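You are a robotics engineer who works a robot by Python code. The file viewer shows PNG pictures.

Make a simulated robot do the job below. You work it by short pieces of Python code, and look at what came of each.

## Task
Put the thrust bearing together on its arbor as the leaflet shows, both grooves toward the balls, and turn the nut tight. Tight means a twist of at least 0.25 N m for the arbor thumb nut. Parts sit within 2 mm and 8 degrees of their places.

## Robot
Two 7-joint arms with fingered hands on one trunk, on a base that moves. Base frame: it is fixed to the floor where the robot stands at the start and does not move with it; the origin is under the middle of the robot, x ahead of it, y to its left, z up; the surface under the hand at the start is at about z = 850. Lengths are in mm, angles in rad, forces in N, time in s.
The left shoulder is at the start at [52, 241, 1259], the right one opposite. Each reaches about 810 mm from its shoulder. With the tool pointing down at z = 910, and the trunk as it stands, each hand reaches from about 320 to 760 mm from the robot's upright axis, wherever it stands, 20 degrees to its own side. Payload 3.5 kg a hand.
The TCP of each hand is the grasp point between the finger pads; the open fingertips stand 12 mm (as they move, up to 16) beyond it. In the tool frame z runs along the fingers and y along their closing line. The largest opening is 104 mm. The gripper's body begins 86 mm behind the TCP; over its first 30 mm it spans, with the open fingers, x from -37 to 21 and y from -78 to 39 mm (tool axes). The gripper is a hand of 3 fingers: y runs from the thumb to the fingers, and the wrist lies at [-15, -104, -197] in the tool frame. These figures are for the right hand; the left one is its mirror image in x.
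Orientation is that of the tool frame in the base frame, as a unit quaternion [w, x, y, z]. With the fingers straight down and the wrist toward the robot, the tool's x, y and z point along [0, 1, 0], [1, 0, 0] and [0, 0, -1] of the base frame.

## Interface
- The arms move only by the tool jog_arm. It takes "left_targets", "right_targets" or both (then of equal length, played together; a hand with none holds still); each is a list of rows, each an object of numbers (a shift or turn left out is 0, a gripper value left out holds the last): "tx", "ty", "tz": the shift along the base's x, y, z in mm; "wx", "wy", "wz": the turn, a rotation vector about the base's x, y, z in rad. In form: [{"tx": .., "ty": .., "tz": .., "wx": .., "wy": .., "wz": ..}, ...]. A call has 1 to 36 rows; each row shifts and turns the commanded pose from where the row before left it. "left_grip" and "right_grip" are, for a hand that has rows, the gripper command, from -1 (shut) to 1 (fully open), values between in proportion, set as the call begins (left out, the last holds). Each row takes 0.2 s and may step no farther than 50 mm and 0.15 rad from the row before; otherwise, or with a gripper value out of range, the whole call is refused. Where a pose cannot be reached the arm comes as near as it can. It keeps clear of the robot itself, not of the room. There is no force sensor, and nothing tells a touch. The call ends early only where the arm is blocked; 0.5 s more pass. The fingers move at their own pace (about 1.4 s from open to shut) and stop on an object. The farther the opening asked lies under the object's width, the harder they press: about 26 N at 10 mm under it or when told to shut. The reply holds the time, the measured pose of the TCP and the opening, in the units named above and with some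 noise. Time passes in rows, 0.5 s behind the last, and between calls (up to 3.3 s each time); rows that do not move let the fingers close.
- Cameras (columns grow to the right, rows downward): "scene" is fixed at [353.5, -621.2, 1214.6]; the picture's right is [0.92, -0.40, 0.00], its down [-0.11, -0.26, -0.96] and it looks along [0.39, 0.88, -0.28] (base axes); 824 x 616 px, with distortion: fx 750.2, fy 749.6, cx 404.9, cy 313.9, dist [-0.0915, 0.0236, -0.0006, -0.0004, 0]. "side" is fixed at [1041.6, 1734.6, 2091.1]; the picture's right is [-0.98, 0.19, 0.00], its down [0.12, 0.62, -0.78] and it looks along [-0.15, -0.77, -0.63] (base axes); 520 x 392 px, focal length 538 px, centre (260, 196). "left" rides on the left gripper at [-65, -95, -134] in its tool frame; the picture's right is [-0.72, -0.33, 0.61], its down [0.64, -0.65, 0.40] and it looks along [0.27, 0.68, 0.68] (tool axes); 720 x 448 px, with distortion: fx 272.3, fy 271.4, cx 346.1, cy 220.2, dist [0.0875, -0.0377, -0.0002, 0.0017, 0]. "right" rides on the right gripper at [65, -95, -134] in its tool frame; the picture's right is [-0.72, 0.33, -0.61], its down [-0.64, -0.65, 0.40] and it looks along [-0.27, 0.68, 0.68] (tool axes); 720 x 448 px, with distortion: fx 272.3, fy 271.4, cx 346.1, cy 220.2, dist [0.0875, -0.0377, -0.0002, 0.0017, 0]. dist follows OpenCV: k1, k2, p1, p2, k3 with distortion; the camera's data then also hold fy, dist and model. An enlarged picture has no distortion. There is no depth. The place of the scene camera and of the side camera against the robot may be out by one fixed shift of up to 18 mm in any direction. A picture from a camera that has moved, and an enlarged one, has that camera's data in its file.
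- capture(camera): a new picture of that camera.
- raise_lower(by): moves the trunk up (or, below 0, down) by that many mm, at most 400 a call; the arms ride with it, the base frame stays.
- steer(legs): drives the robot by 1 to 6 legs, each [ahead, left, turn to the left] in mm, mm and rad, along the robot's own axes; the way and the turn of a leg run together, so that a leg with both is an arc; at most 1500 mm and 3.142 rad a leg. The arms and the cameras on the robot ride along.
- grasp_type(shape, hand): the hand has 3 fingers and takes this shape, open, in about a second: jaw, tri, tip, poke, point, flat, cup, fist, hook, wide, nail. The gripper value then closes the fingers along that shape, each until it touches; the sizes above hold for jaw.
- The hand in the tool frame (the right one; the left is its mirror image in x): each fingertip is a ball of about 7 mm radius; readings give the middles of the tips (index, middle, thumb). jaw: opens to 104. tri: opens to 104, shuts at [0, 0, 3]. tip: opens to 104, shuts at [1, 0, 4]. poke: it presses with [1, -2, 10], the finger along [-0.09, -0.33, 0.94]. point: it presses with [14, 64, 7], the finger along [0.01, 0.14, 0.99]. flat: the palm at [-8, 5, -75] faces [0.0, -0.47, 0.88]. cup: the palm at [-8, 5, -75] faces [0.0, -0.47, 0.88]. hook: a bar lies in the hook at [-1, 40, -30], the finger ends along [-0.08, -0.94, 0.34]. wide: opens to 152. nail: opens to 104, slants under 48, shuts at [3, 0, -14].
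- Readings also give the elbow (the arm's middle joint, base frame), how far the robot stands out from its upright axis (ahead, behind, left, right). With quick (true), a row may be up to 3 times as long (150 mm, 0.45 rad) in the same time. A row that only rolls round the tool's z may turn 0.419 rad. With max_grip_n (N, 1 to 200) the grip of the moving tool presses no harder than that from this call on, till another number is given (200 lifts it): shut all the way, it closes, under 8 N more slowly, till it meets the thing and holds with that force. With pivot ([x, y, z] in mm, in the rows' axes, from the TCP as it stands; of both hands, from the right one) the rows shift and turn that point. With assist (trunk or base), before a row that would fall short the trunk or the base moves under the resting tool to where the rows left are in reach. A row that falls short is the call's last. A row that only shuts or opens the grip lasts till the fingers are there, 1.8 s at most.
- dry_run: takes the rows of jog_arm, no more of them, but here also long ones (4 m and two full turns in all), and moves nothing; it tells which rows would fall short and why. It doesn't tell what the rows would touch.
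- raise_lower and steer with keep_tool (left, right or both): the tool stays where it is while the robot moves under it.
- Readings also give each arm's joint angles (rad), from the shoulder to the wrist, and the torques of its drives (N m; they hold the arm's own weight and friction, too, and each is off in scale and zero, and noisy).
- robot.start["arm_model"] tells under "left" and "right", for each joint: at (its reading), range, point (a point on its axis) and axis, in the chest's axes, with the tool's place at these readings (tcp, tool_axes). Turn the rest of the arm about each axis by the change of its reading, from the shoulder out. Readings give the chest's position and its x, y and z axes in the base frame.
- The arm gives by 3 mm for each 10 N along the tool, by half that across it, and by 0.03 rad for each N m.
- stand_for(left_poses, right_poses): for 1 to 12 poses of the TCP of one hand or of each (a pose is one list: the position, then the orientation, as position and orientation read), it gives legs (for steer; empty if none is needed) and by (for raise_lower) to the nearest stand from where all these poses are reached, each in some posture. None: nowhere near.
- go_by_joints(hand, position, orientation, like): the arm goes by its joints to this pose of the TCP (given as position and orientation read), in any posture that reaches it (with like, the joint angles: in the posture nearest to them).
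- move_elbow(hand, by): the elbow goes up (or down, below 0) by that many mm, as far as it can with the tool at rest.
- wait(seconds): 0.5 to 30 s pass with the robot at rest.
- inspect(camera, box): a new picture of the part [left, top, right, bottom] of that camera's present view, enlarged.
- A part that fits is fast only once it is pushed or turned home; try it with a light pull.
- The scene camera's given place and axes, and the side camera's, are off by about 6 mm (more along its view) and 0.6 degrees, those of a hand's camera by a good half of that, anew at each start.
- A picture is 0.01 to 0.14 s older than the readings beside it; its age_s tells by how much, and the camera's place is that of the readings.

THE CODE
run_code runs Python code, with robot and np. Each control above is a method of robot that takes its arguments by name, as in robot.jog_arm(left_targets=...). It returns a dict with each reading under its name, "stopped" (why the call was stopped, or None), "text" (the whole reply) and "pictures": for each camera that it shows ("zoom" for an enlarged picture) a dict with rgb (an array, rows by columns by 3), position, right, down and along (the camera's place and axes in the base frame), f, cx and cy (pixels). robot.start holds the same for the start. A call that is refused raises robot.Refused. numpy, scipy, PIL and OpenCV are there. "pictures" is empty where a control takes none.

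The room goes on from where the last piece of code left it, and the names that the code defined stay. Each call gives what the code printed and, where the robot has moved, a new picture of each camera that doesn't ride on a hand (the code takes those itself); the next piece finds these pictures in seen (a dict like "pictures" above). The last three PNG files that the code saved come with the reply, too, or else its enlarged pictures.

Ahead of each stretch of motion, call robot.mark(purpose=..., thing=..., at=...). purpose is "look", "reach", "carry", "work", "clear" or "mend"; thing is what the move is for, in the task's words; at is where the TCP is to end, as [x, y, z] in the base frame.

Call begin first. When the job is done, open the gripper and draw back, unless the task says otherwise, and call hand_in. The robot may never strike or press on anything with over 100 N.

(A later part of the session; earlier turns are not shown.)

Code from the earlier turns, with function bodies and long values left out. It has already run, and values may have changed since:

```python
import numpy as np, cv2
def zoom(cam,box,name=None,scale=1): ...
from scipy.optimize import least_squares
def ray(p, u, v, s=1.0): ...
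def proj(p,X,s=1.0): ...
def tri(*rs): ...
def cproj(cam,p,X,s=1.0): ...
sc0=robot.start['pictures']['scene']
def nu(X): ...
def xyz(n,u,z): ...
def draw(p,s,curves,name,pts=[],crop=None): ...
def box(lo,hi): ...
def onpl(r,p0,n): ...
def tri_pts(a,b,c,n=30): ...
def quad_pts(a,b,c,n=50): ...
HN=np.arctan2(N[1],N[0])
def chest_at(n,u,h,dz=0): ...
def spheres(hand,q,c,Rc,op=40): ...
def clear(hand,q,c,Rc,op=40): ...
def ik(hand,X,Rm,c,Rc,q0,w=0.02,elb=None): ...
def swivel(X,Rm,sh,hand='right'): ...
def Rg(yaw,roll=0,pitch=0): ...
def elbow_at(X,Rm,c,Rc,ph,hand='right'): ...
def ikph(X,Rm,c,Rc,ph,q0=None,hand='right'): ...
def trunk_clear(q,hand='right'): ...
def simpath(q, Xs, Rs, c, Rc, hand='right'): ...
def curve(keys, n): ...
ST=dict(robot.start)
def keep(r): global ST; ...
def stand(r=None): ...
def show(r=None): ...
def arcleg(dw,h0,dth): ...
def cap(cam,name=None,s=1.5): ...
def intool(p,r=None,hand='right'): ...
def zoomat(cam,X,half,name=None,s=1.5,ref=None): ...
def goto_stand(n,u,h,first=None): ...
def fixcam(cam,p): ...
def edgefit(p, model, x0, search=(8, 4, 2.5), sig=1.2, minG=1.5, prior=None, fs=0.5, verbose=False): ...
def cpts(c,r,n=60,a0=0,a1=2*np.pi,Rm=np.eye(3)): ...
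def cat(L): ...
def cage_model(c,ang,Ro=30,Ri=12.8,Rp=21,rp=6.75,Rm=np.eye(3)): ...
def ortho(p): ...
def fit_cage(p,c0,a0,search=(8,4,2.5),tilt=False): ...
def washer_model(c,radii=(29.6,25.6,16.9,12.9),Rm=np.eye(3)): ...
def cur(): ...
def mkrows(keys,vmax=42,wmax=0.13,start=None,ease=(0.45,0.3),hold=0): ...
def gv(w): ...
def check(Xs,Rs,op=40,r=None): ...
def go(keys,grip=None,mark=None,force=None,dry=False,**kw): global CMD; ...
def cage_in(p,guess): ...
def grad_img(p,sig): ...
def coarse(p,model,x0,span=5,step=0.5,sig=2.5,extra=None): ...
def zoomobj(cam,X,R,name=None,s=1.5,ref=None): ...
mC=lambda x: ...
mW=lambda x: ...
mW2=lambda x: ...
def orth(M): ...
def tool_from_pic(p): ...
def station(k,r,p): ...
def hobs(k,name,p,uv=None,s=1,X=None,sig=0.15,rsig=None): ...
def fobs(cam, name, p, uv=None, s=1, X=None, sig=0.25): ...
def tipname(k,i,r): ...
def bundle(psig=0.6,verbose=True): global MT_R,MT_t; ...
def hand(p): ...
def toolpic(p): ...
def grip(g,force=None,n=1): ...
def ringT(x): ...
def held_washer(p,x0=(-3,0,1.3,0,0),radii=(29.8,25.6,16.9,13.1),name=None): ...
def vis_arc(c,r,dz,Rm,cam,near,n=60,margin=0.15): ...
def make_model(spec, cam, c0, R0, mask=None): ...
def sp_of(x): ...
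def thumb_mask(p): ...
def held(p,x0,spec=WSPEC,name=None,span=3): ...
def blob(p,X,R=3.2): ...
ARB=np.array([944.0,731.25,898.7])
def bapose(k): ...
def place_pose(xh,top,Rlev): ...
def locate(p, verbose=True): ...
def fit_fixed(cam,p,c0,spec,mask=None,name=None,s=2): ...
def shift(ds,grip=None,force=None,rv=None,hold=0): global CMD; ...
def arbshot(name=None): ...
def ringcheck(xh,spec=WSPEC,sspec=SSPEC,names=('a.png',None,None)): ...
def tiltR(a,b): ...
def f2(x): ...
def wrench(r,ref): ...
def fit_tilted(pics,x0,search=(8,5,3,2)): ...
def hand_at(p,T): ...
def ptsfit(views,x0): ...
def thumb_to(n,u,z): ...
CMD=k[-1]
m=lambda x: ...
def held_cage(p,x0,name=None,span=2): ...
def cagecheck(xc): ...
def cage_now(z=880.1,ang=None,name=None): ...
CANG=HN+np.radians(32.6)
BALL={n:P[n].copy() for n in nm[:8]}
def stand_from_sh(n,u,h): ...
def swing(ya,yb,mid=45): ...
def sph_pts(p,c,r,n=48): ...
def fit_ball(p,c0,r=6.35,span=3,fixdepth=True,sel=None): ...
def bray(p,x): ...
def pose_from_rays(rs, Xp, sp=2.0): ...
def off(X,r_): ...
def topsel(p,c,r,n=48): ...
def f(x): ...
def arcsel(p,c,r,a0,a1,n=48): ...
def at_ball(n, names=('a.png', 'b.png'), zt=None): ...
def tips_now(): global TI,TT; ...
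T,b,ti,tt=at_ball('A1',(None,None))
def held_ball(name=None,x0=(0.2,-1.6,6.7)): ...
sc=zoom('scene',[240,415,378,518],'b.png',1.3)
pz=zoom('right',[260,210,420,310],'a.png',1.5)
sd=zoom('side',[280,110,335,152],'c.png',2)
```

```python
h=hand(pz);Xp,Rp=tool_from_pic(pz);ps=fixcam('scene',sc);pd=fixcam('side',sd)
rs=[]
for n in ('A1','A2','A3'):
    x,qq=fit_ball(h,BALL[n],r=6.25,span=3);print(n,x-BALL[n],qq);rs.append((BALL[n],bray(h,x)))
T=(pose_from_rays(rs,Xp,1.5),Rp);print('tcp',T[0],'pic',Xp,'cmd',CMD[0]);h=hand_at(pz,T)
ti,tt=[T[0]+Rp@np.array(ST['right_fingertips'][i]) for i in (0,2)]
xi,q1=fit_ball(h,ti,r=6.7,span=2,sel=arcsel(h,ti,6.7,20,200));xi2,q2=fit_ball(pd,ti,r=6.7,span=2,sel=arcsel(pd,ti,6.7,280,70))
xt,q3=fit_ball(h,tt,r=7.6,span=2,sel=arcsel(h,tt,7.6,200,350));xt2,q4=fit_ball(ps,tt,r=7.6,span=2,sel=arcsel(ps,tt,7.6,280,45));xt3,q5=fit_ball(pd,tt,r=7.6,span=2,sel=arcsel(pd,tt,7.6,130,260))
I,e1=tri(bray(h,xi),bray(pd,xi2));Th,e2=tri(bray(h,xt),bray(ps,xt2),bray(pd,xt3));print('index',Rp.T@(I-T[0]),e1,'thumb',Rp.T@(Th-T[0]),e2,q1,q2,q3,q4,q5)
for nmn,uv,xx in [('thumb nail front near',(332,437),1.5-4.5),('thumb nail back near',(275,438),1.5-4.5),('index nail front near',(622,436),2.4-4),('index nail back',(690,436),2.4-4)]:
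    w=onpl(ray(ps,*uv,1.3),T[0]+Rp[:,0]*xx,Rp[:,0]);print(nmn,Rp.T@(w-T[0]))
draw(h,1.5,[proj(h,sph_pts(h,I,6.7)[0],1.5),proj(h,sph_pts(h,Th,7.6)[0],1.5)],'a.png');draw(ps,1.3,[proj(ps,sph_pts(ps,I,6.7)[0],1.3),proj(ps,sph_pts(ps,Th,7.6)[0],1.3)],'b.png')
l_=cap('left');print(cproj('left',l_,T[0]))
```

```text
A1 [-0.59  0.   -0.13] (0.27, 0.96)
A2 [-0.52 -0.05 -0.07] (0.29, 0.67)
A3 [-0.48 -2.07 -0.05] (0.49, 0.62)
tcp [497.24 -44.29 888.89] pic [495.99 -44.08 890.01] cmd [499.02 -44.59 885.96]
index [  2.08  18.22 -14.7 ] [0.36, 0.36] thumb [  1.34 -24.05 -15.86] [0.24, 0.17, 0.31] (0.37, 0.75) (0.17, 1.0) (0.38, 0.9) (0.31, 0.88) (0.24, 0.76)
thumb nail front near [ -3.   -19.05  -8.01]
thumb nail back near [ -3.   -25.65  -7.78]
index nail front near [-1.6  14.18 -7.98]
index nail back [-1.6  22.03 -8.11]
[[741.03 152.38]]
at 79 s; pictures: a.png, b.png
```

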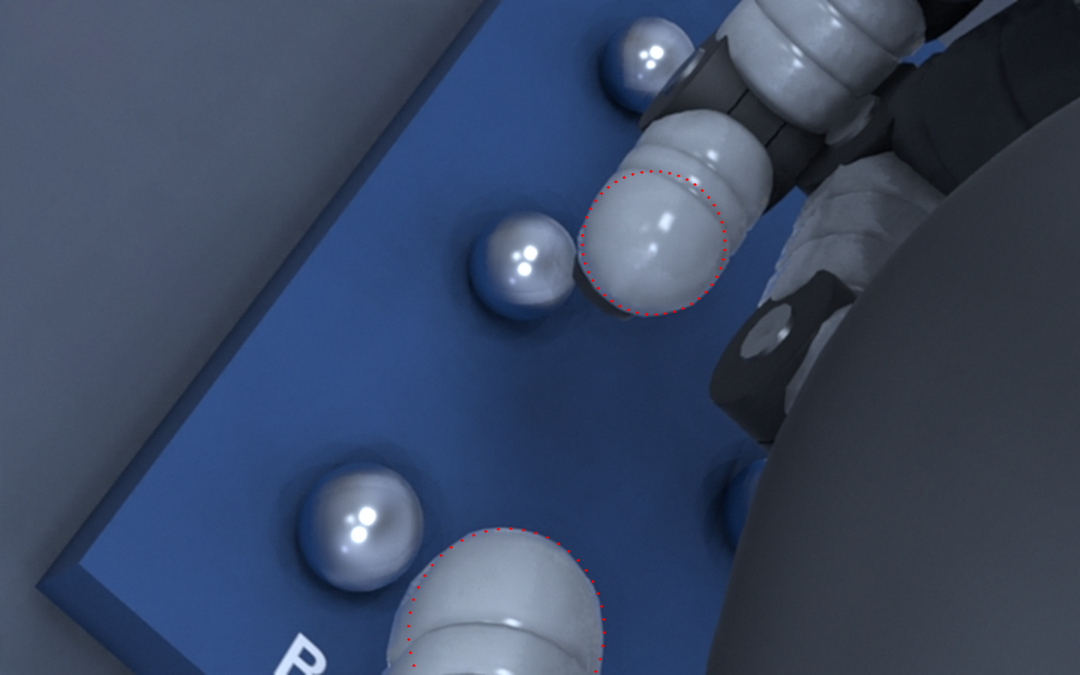

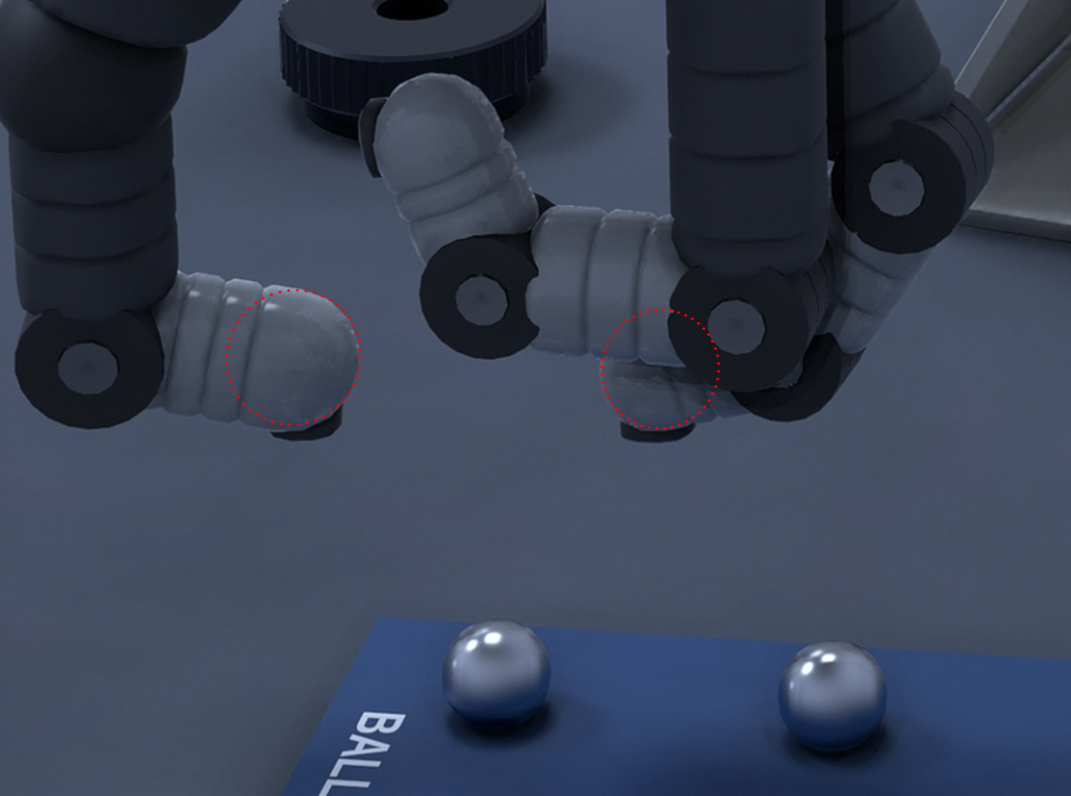

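```python
BT=np.array([2.0,-0.6,-12.9])
def ballpose(n,yaw,up=0):
    Rt=Rg(yaw);return BALL[n]-Rt@BT+[0,0,up],Rt
k=[ballpose('A1',28,14.5)]
go(k,start=T,dry=True,vmax=8,wmax=0.1)
go(k,start=T,vmax=8,wmax=0.1,grip=gv(19),hold=1)
pz=zoom('right',[260,210,420,310],'a.png',1.5);sc=zoom('scene',[240,435,378,538],'b.png',1.3)
```

```text
model: ik err 0.0 leaf [(128, 24), (126, 24), (124, 24), (121, 24), (117, 24), (116, 24), (115, 24)] wall 370 end q [ 1.7   2.27 -2.57  0.88  0.01  0.85  1.29] elbow [ 220.  324. 1231.]
6 every row is in reach
right fingertips at the last pose, as now bent (base frame): [[514.0, -44.0, 881.0], [490.0, -53.0, 914.0], [472.0, -42.0, 882.0]]
t 80.9 tcp [448.18 213.47 866.9 ] ypr [27.6  -0.47  0.01] w 18.9 elbow [ 219.  324. 1234.] q [ 1.71  2.27 -2.58  0.87  0.03  0.86  1.28]
   stand [-65.59 730.54  50.07] chest z 1266.7 tilt 0.084 leaf 116 24 wall 375 tips [[3.7, 17.0, -13.5], [-9.0, -3.4, -47.3], [2.0, -18.1, -14.8]]
at 81 s; pictures: scene, side, a.png, b.png
```

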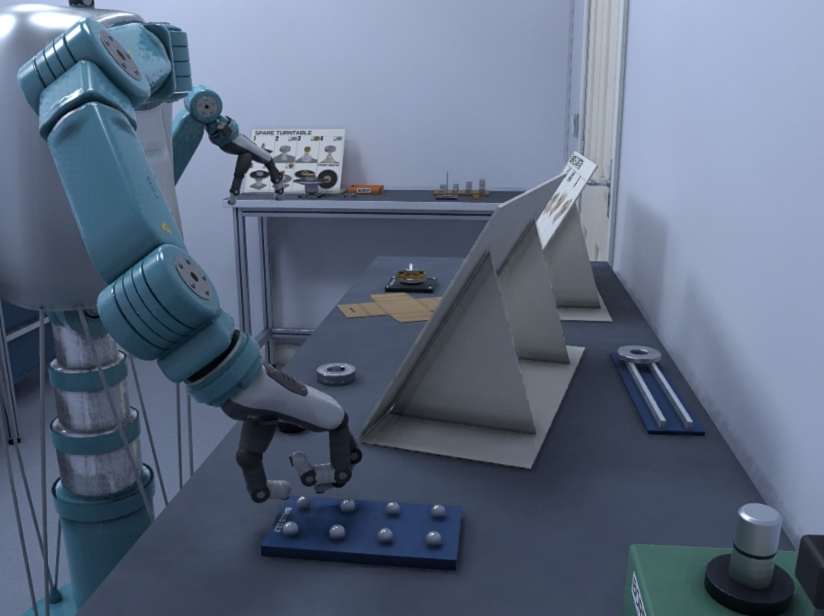

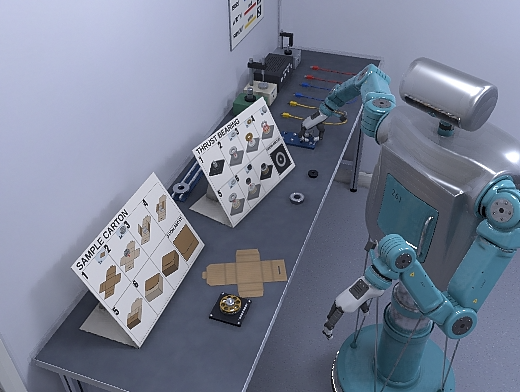

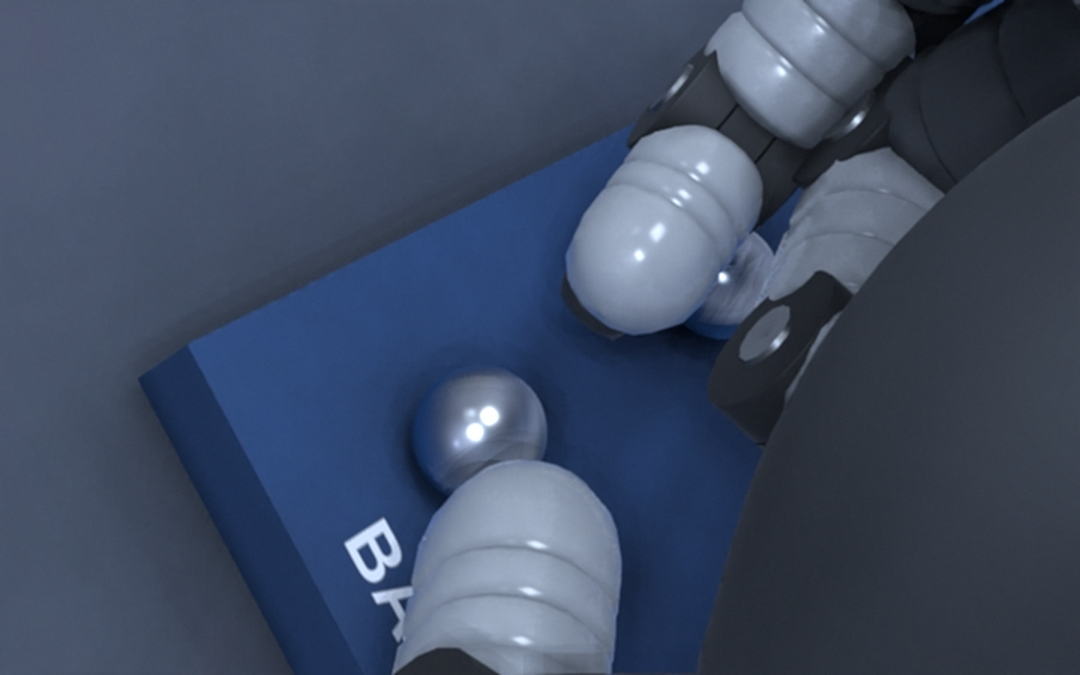

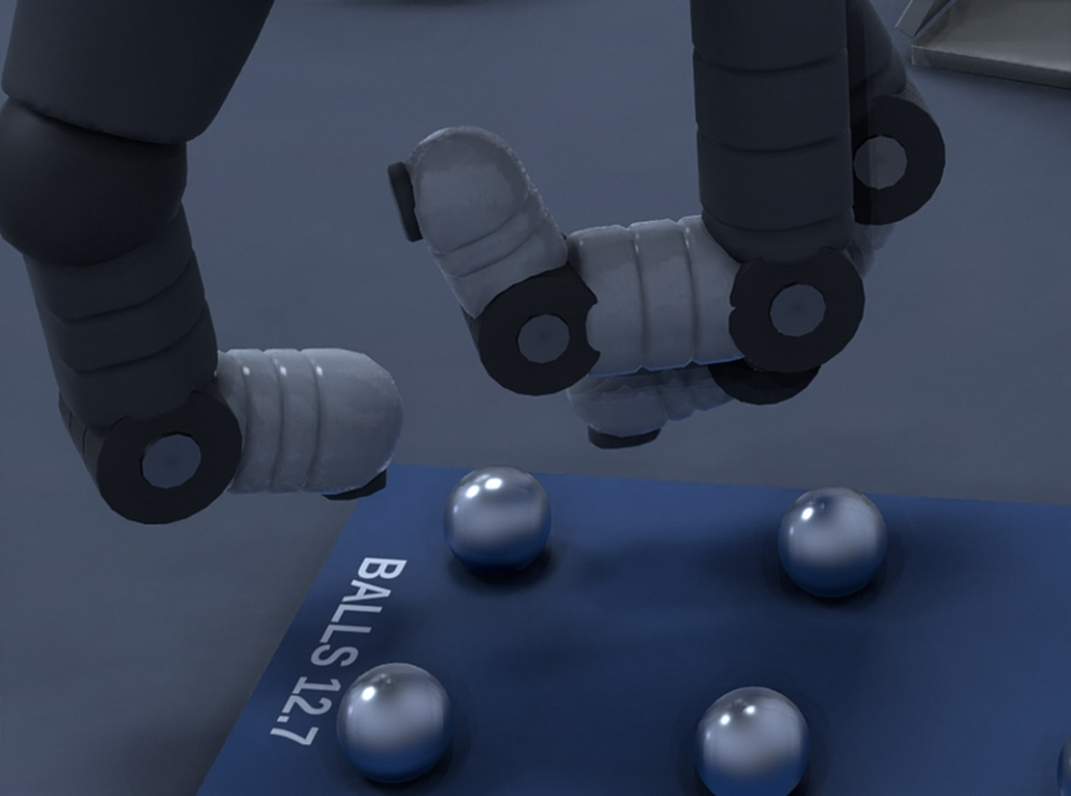

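```python
NB=[275,215,425,308]
def tipfit(h,ps,X,Rp,T0):
    f_=ST['right_fingertips'];ti=np.array([2.6,f_[0][1],-14.2]);tt=np.array([1.7,f_[2][1],-15.5])
    c=X+Rp@ti;xi,q1=fit_ball(h,c,r=6.7,span=2,sel=arcsel(h,c,6.7,30,215))
    c=X+Rp@tt;xt,q2=fit_ball(h,c,r=7.6,span=2,sel=arcsel(h,c,7.6,215,345))
    c=T0+Rp@tt;xs,q3=fit_ball(ps,c,r=7.6,span=2,sel=arcsel(ps,c,7.6,275,35))
    return ti,tt,xi,xt,xs,(q1,q2,q3)
def at_ball(n,names=('a.png','b.png')):
    B=BALL[n];pz=zoom('right',NB);h=hand(pz);Xp,Rp=tool_from_pic(pz)
    xb,qq=fit_ball(h,B,r=6.25,span=3.2,sel=arcsel(h,B,6.25,160,10));rb_=bray(h,xb)
    T0=pose_from_rays([(B,rb_)],Xp,1.0);uv=cproj('scene',sc0,T0+[0,0,12])[0]
    sc=zoom('scene',[int(v) for v in (uv[0]-69,uv[1]-55,uv[0]+69,uv[1]+48)]);ps=fixcam('scene',sc)
    ti,tt,xi,xt,xs,qs=tipfit(h,ps,Xp,Rp,T0);ri,rt,rs_=bray(h,xi),bray(h,xt),bray(ps,xs)
    def f(x):
        X=Xp+x[:3];I=X+Rp@x[3:6];Th=X+Rp@x[6:9]
        return np.r_[off(B-x[:3],rb_)/0.15,off(I-x[:3],ri)/0.2,off(Th-x[:3],rt)/0.25,off(Th,rs_)/0.25,(x[3:6]-ti)/[.5,1,.4],(x[6:9]-tt)/[.4,1,.4],x[:3]/[1.5,1.5,0.8]]
    so=least_squares(f,np.r_[0,0,0,ti,tt],loss='soft_l1');T=(Xp+so.x[:3],Rp);b=Rp.T@(B-T[0])
    print('ball in tool',b,'index',so.x[3:6],'thumb',so.x[6:9],'corr',so.x[:3],'res',np.abs(so.fun).max().round(1),qq,qs)
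    if names[0]: draw(h,1.2,[proj(h,sph_pts(h,c,r_)[0],1.2) for c,r_ in((xb,6.25),(xi,6.7),(xt,7.6))],names[0])
    if names[1]: draw(ps,1.0,[proj(ps,sph_pts(ps,xs,7.6)[0])],names[1])
    return T,b,so.x[3:6],so.x[6:9]
T,b,ti,tt=at_ball('A1')
```

```text
ball in tool [2.22 0.28 1.95] index [  2.29  15.89 -14.18] thumb [  2.   -17.82 -15.32] corr [ 1.33 -0.05  0.01] res 1.1 (0.44, 0.71) ((0.49, 0.88), (0.35, 0.89), (0.37, 1.0))
at 81 s; pictures: a.png, b.png
```

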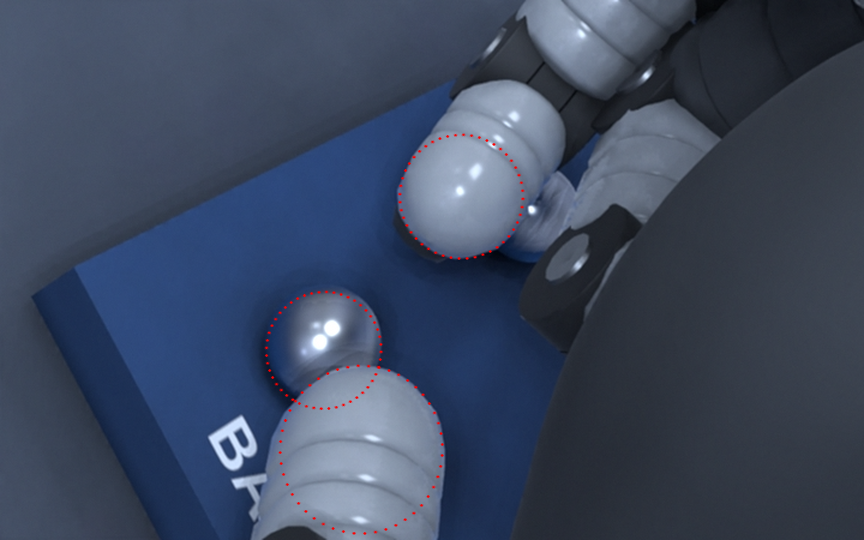

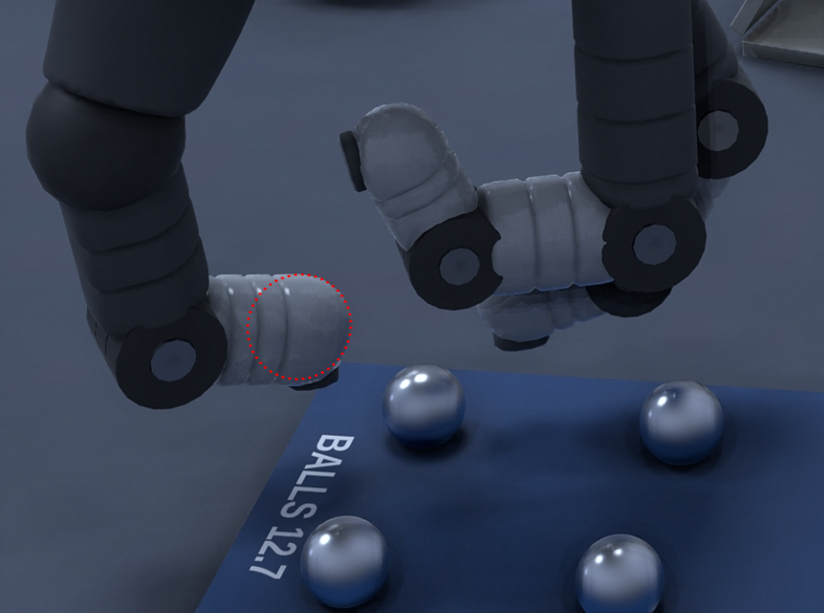

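```python
BT=np.array([2.3,-0.5,-12.9])
d=T[1]@(b-BT+[0,0,0.3]);tq0=ST['right_joint torques']
shift([d*[.6,.6,.35],d*[.4,.4,.35],d*[0,0,.2],d*[0,0,.1]])
print(tq0,ST['right_joint torques']);T,b,ti,tt=at_ball('A1')
```

```text
t 82.2 tcp [449.79 214.66 851.9 ] ypr [27.93 -0.61 -0.07] w 19.3 elbow [ 217.  323. 1208.] q [ 1.79  2.29 -2.56  0.83 -0.09  0.87  1.32]
   stand [-65.59 730.54  50.07] chest z 1261.1 tilt 0.087 leaf 116 24 wall 376 tips [[3.6, 16.6, -13.8], [-9.0, -3.4, -47.3], [1.0, -16.9, -15.1]]
[-6.34, -0.5, 4.16, -1.62, 0.53, 0.2, 0.06] [-6.56, -1.39, 3.01, -1.26, -0.05, -0.29, -0.06]
ball in tool [  1.74  -0.69 -12.39] index [  2.21  15.99 -14.22] thumb [  1.83 -17.21 -15.43] corr [-0.28  0.44 -0.07] res 0.8 (0.25, 1.0) ((0.49, 0.96), (0.29, 0.94), (0.38, 1.0))
at 82 s; pictures: scene, side, a.png, b.png
```

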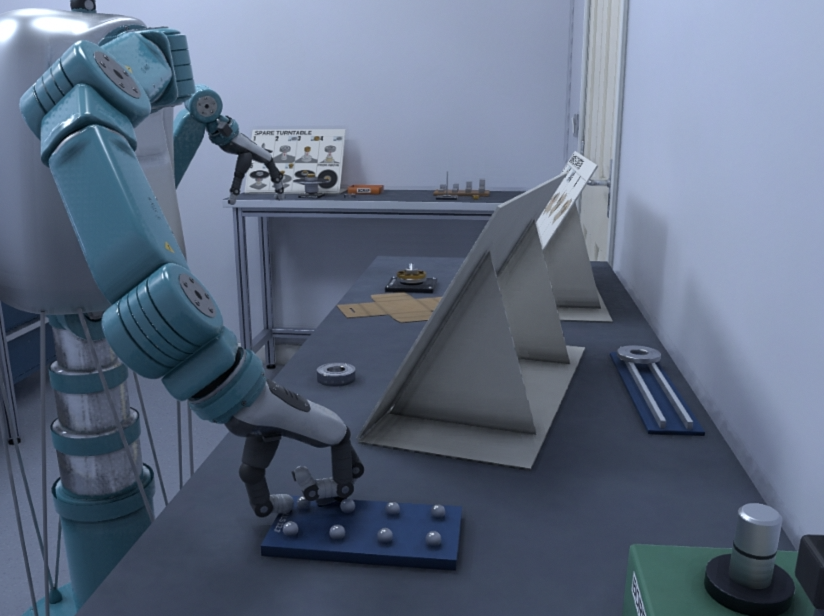

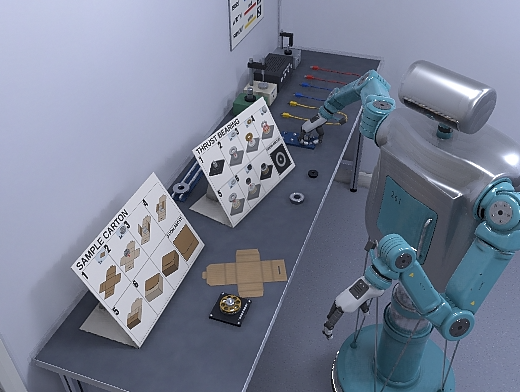

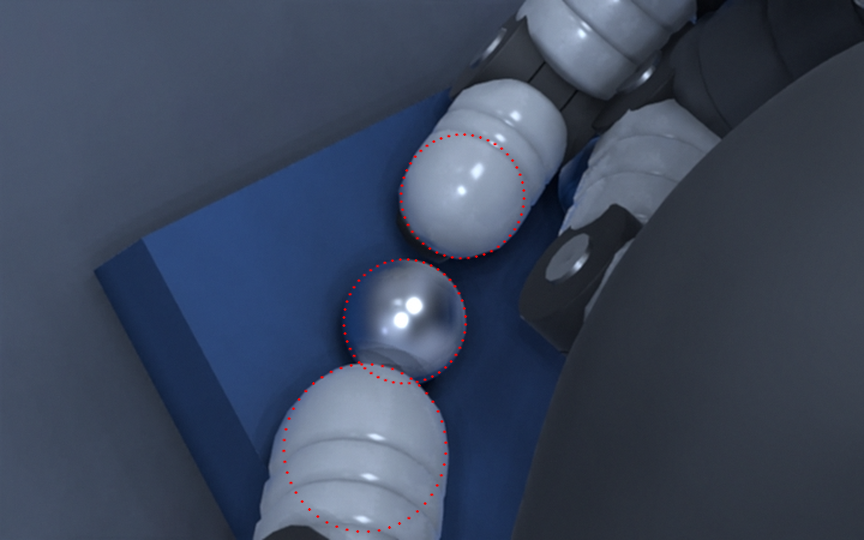

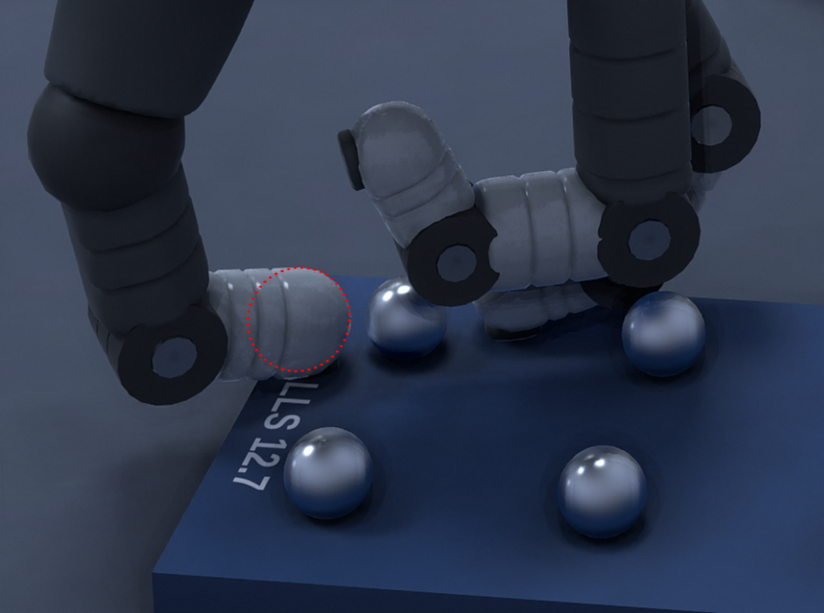

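```python
def held_ball(name=None,x0=(2,-0.8,-12.6)):
    pz=zoom('right',NB);p=toolpic(pz);x0=np.array(x0,float)
    xb,qq=fit_ball(p,x0,r=6.25,span=2,sel=arcsel(p,x0,6.25,185,5))
    if name: draw(p,1.5,[proj(p,sph_pts(p,xb,6.25)[0],1.5)],name)
    return xb,qq
grip(-1,5);print(held_ball())
sc=zoom('scene',[250,460,360,542],'a.png',1.3)
robot.mark(purpose='carry',thing='ball 1',at=[float(v) for v in np.r_[ARB[:2],878]])
shift([(0,0,6),(0,0,8)])
print(held_ball('b.png'))
sc=zoom('scene',[250,445,360,527],'c.png',1.3)
```

```text
t 82.9 tcp [450.45 215.52 853.  ] ypr [27.93 -0.61 -0.07] w 13.1 elbow [ 217.  323. 1208.] q [ 1.79  2.29 -2.56  0.83 -0.09  0.87  1.32]
   stand [-65.59 730.54  50.07] chest z 1260.8 tilt 0.088 leaf 116 24 wall 375 tips [[2.7, 10.8, -13.7], [-9.0, -3.4, -47.3], [2.1, -14.8, -15.0]]
(array([  2.01,  -0.63, -12.74]), (0.33, 0.83))
t 83.8 tcp [448.16 214.86 864.9 ] ypr [27.93 -0.5  -0.1 ] w 9.3 elbow [ 207.  323. 1217.] q [ 1.75  2.32 -2.46  0.89 -0.17  0.86  1.38]
   stand [-65.67 730.49  50.07] chest z 1262.1 tilt 0.087 leaf 115 24 wall 375 tips [[2.9, 10.5, -14.1], [-8.8, -4.0, -53.9], [3.3, -12.7, -15.4]]
(array([  2.37,  -0.93, -12.53]), (0.44, 0.92))
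at 84 s; pictures: scene, side, a.png, b.png, c.png
```

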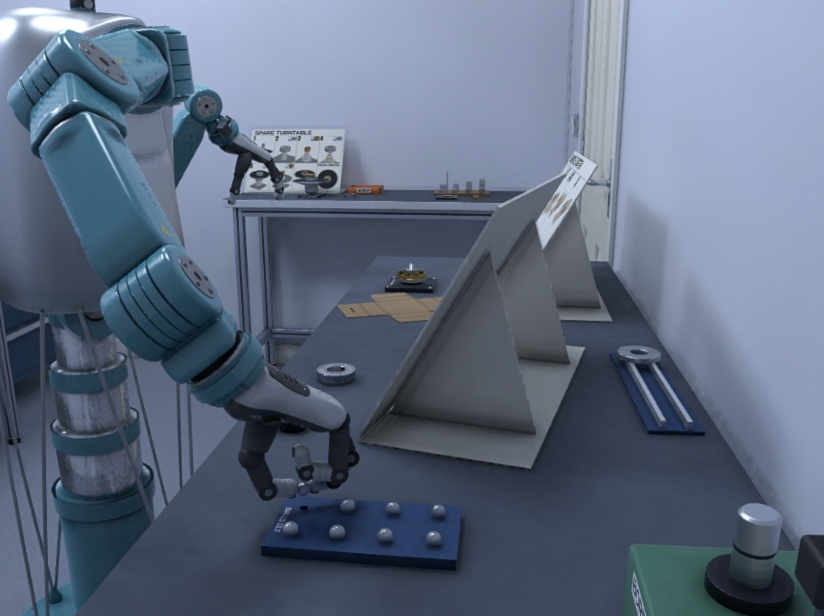

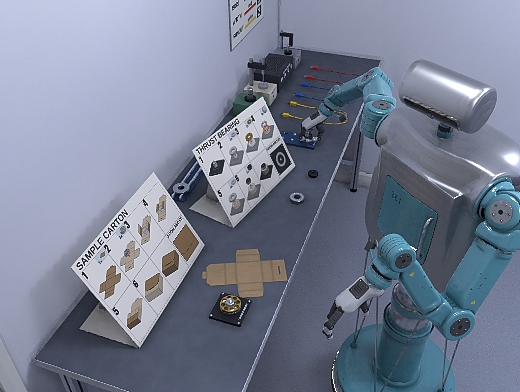

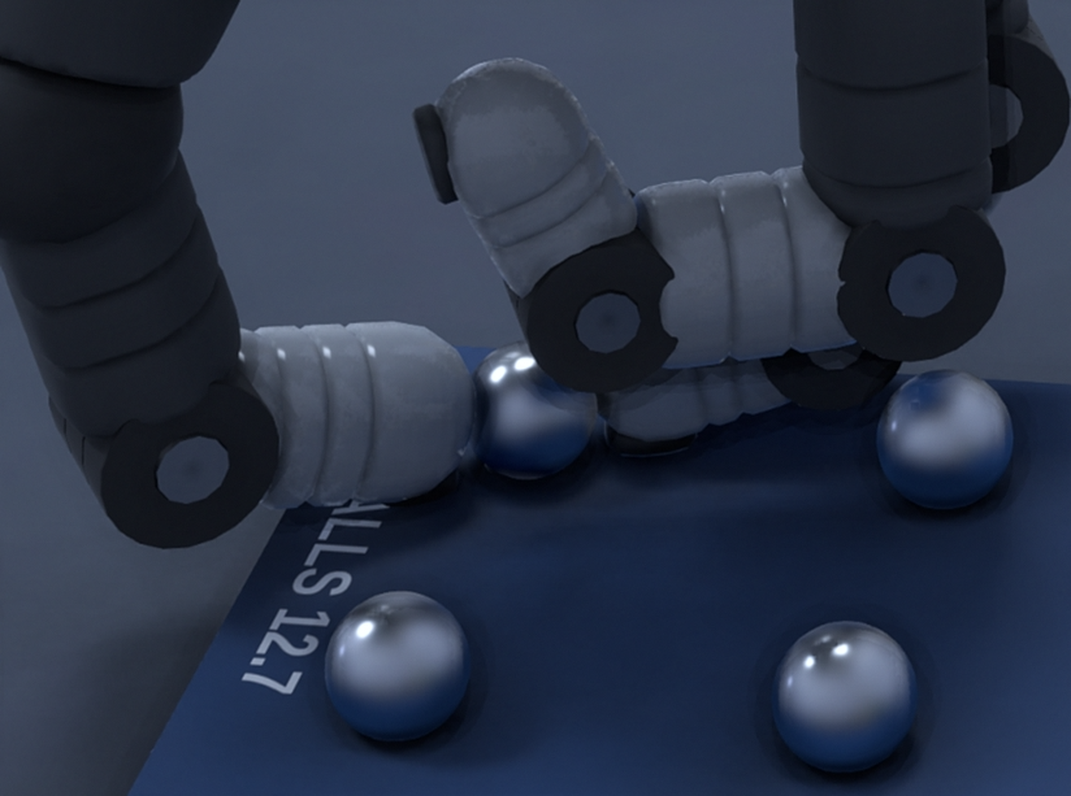

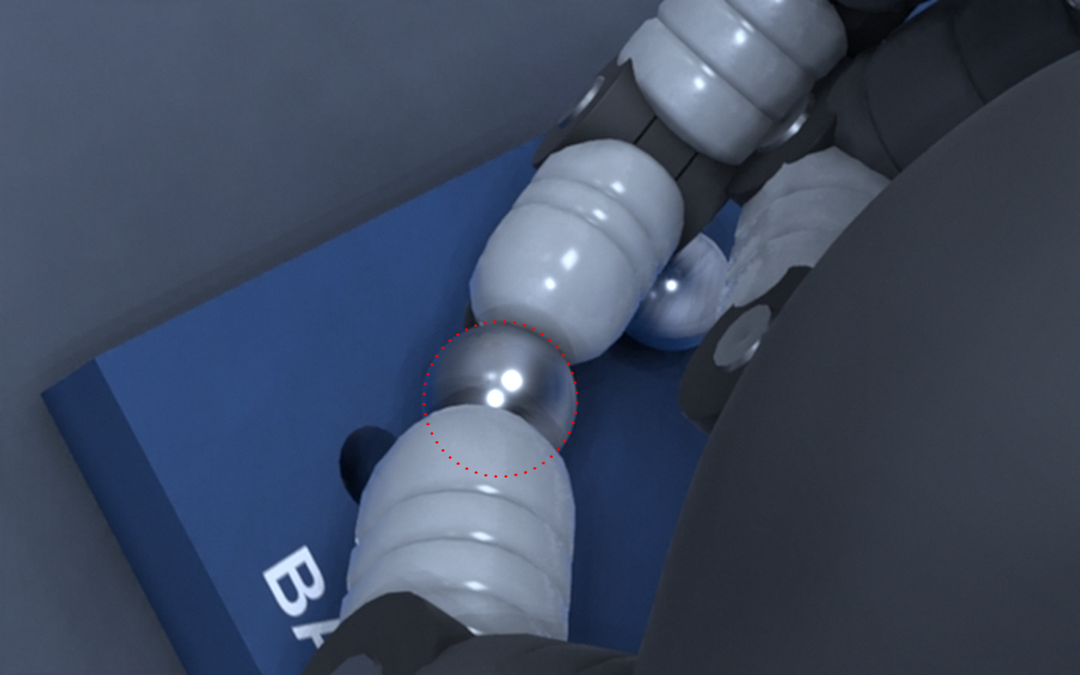

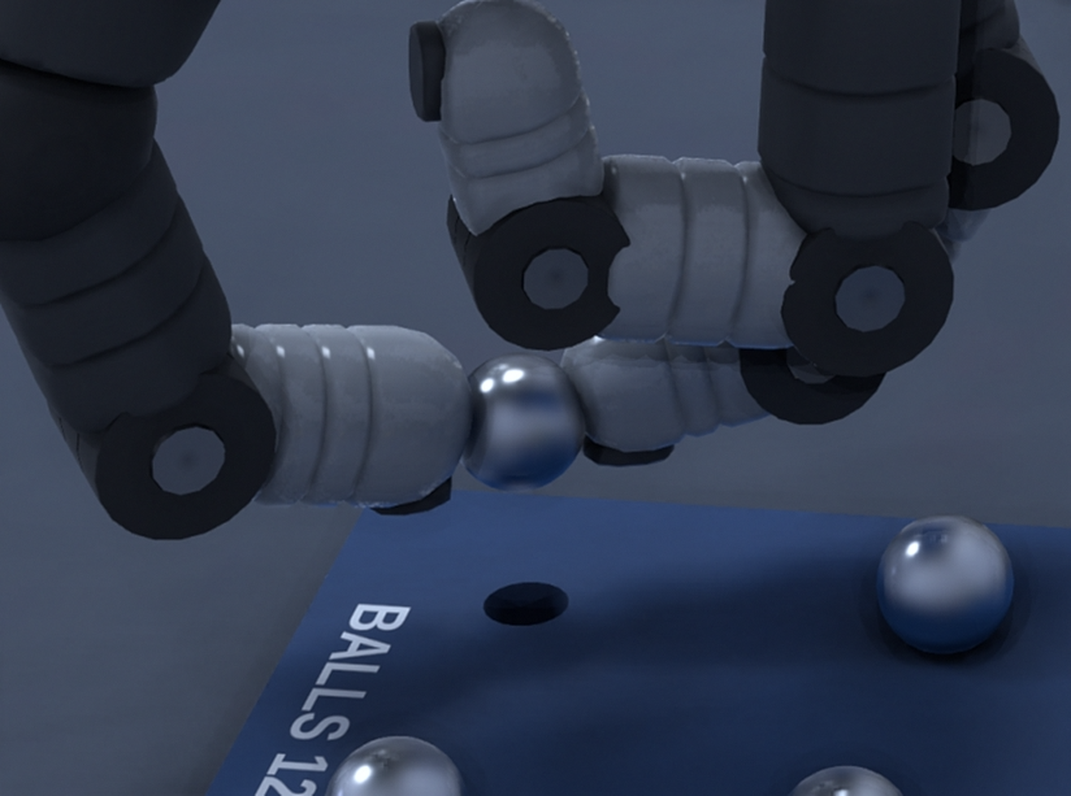

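```python
import inspect as _i
show()
```

```text
t 83.8 tcp [448.16 214.86 864.9 ] ypr [27.93 -0.5  -0.1 ] w 9.3 elbow [ 207.  323. 1217.] q [ 1.75  2.32 -2.46  0.89 -0.17  0.86  1.38]
   stand [-65.67 730.49  50.07] chest z 1262.1 tilt 0.087 leaf 115 24 wall 375 tips [[2.9, 10.5, -14.1], [-8.8, -4.0, -53.9], [3.3, -12.7, -15.4]]
at 84 s; pictures: none, as the robot has not moved
```

```python
print(held_ball('a.png'))
print(cage_now(name='b.png'),np.degrees(CANG-HN))
cap('scene','c.png',1.3);
```

```text
(array([  2.38,  -0.92, -12.53]), (0.44, 0.88))
(array([943.18, 731.1 ,   0.03]), (0.23, 0.9)) 32.6
at 84 s; pictures: a.png, b.png, c.png
```

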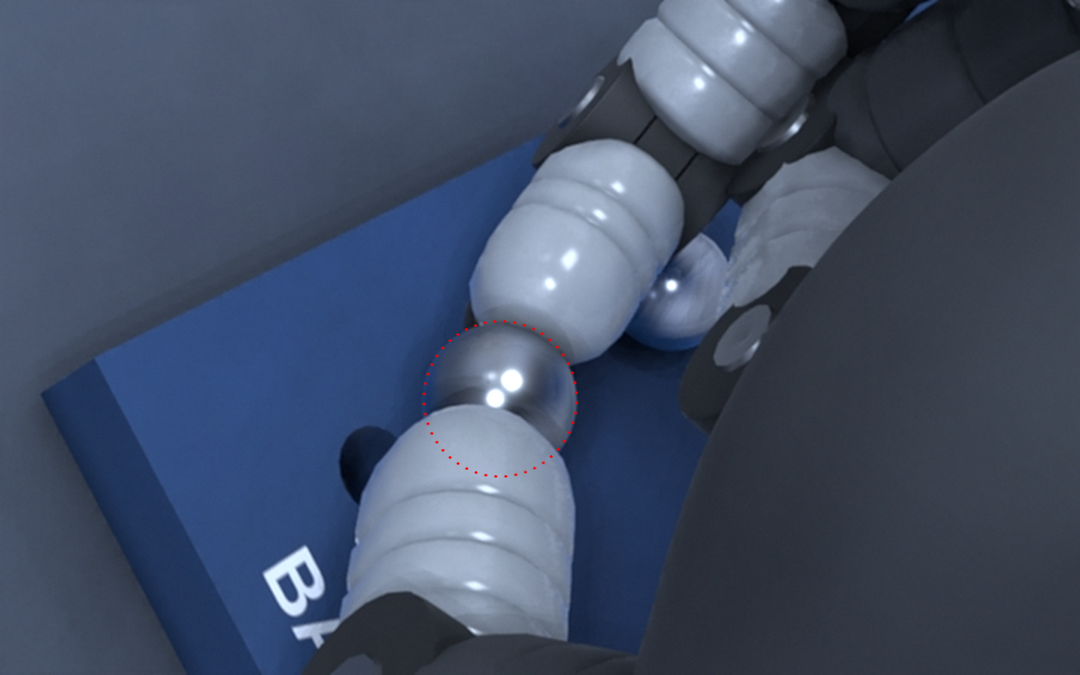

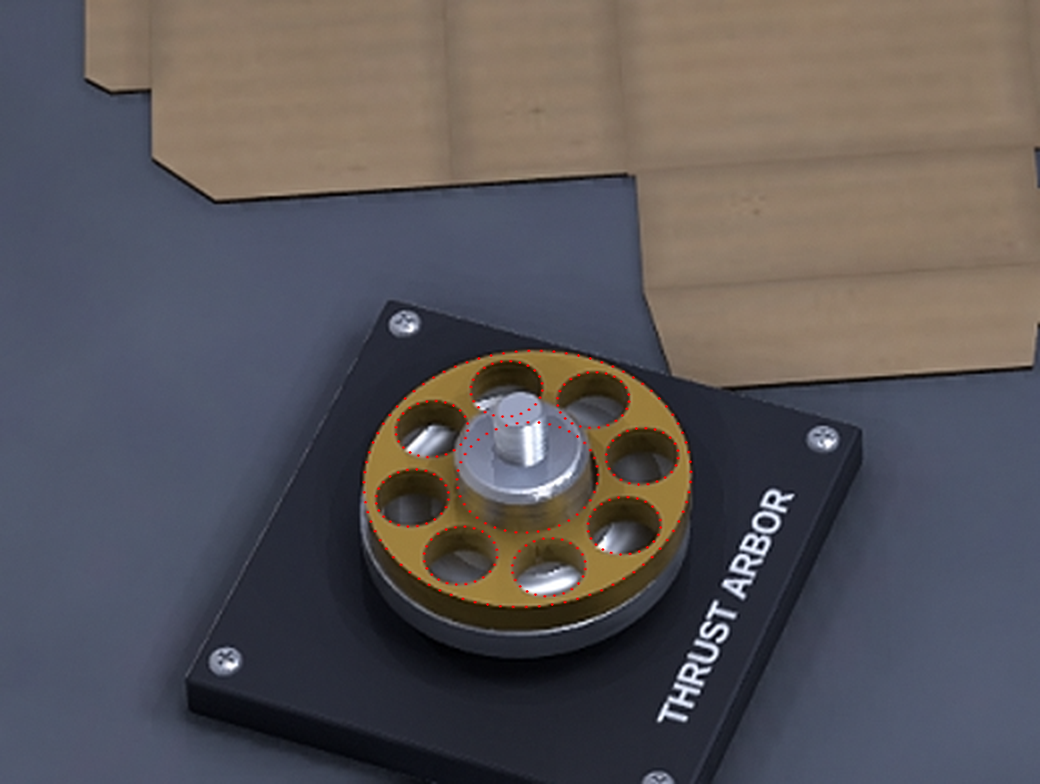

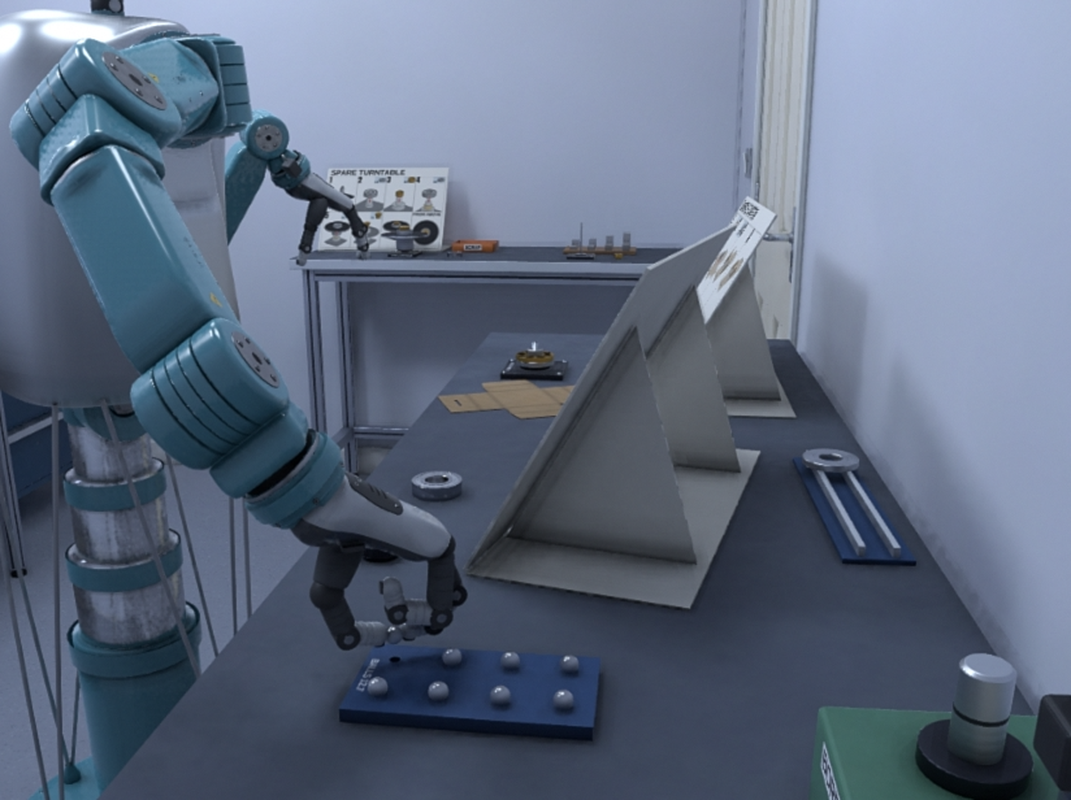

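```python
CXY=np.array([943.18,731.10]);CA=32.6
def pocket(a,z=878.0):
    k=round((a-CA)/45);t=HN+np.radians(CA+45*k);return np.r_[CXY+21.26*np.array([np.cos(t),np.sin(t)]),z]
def carry_keys(yb,ya,a,bt,zh=903.0,first=None):
    Rt=Rg(ya);Xh=pocket(a,zh)-Rt@bt;h=nu(Xh)
    ks=[first] if first else []
    ks+=[(xyz(420,420,925),Rg(0.5*45+0.5*yb)),(xyz(465,640,925),Rg(45)),(xyz(462,850,932),Rg(0.4*ya+0.6*45)),(xyz(h[0]+3,h[1]-45,925),Rg(0.9*ya+0.1*45)),(Xh,Rt)]
    return ks
bt,_=held_ball()
ks=carry_keys(28,32.6,-57.4,bt,first=(xyz(436,275,910),Rg(29)))
go(ks,dry=True)
print([nu(k[0]).round() for k in ks])
```

```text
model: ik err 0.0 leaf [(115, 24), (98, 24), (72, 24), (39, 24), (24, 24), (38, 24), (49, 24), (53, 24), (53, 24), (53, 24), (54, 24), (59, 24), (67, 24), (77, 24), (89, 24), (113, 24), (138, 24), (139, 24), (140, 24), (140, 24), (139, 24), (130, 24), (125, 24)] wall 363 end q [ 1.14  0.43 -1.32  1.33  0.49 -1.26  1.29] elbow [ 390.  746. 1126.]
22 every row is in reach
right fingertips at the last pose, as now bent (base frame): [[956.0, 710.0, 906.0], [942.0, 698.0, 946.0], [933.0, 710.0, 907.0]]
[array([436., 275., 910.]), array([420., 420., 925.]), array([465., 640., 925.]), array([462., 850., 932.]), array([ 453., 1046.,  925.]), array([ 450., 1091.,  890.])]
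at 84 s; pictures: scene, side, 310_zoom.png
```

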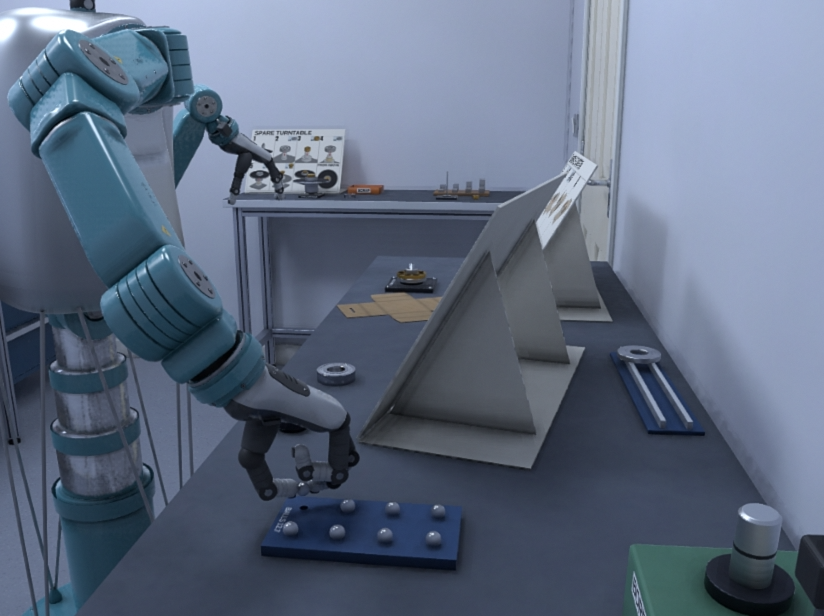

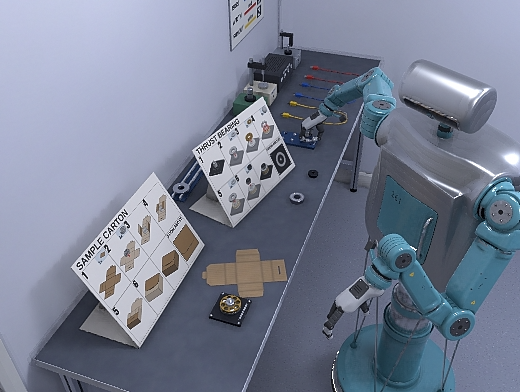

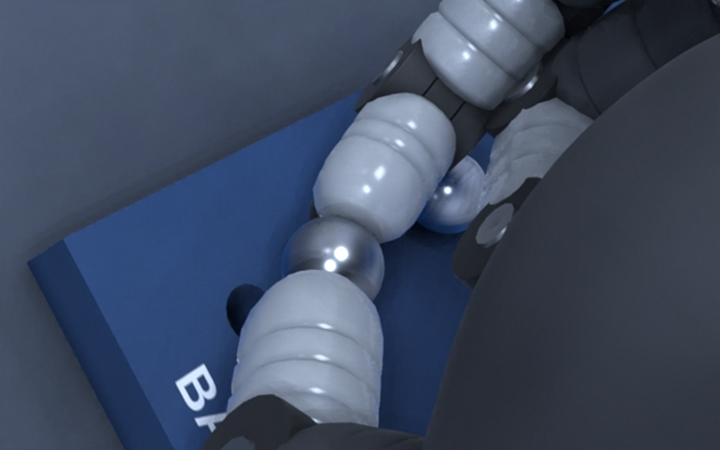

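```python
def carry_keys(yb,ya,a,bt,zh=903.0,first=None):
    Rt=Rg(ya);Xh=pocket(a,zh)-Rt@bt;h=nu(Xh)
    ks=[first] if first else []
    ks+=[(xyz(412,420,925),Rg(0.5*45+0.5*yb)),(xyz(460,640,925),Rg(45)),(xyz(462,850,932),Rg(0.4*ya+0.6*45)),(xyz(h[0]+3,h[1]-45,925),Rg(0.9*ya+0.1*45)),(Xh,Rt)]
    return ks
ks=carry_keys(28,32.6,-57.4,bt,first=(xyz(428,275,910),Rg(29)))
r=go(ks,mark=('carry','ball 1 into the cage',pocket(-57.4,886.5)-Rg(32.6)@bt))
print(held_ball('a.png'))
pz=arbshot('b.png');T=locate(pz);print(nu(T[0]),nu(cur()[0]))
zoom('scene',[359,226,463,304],'c.png');
```

```text
t 88.7 tcp [ 450.54 1092.22  888.8 ] ypr [32.71  0.41  0.26] w 8.1 elbow [ 380.  747. 1102.] q [ 1.06  0.4  -1.17  1.32  0.42 -1.29  1.2 ]
   stand [-65.59 730.54  50.07] chest z 1260.0 tilt 0.088 leaf 125 24 wall 376 tips [[2.9, 10.5, -14.1], [-9.0, -2.9, -57.2], [2.0, -12.9, -14.5]]
(array([  1.66,  -1.17, -12.31]), (0.42, 0.92))
screws 3 corr [ 1.31 -1.43  0.72] [-0.01  0.01  0.01] res 0.81
[ 451.79 1092.73  889.91] [ 450.54 1092.22  888.8 ]
at 89 s; pictures: scene, side, a.png, b.png, c.png
```

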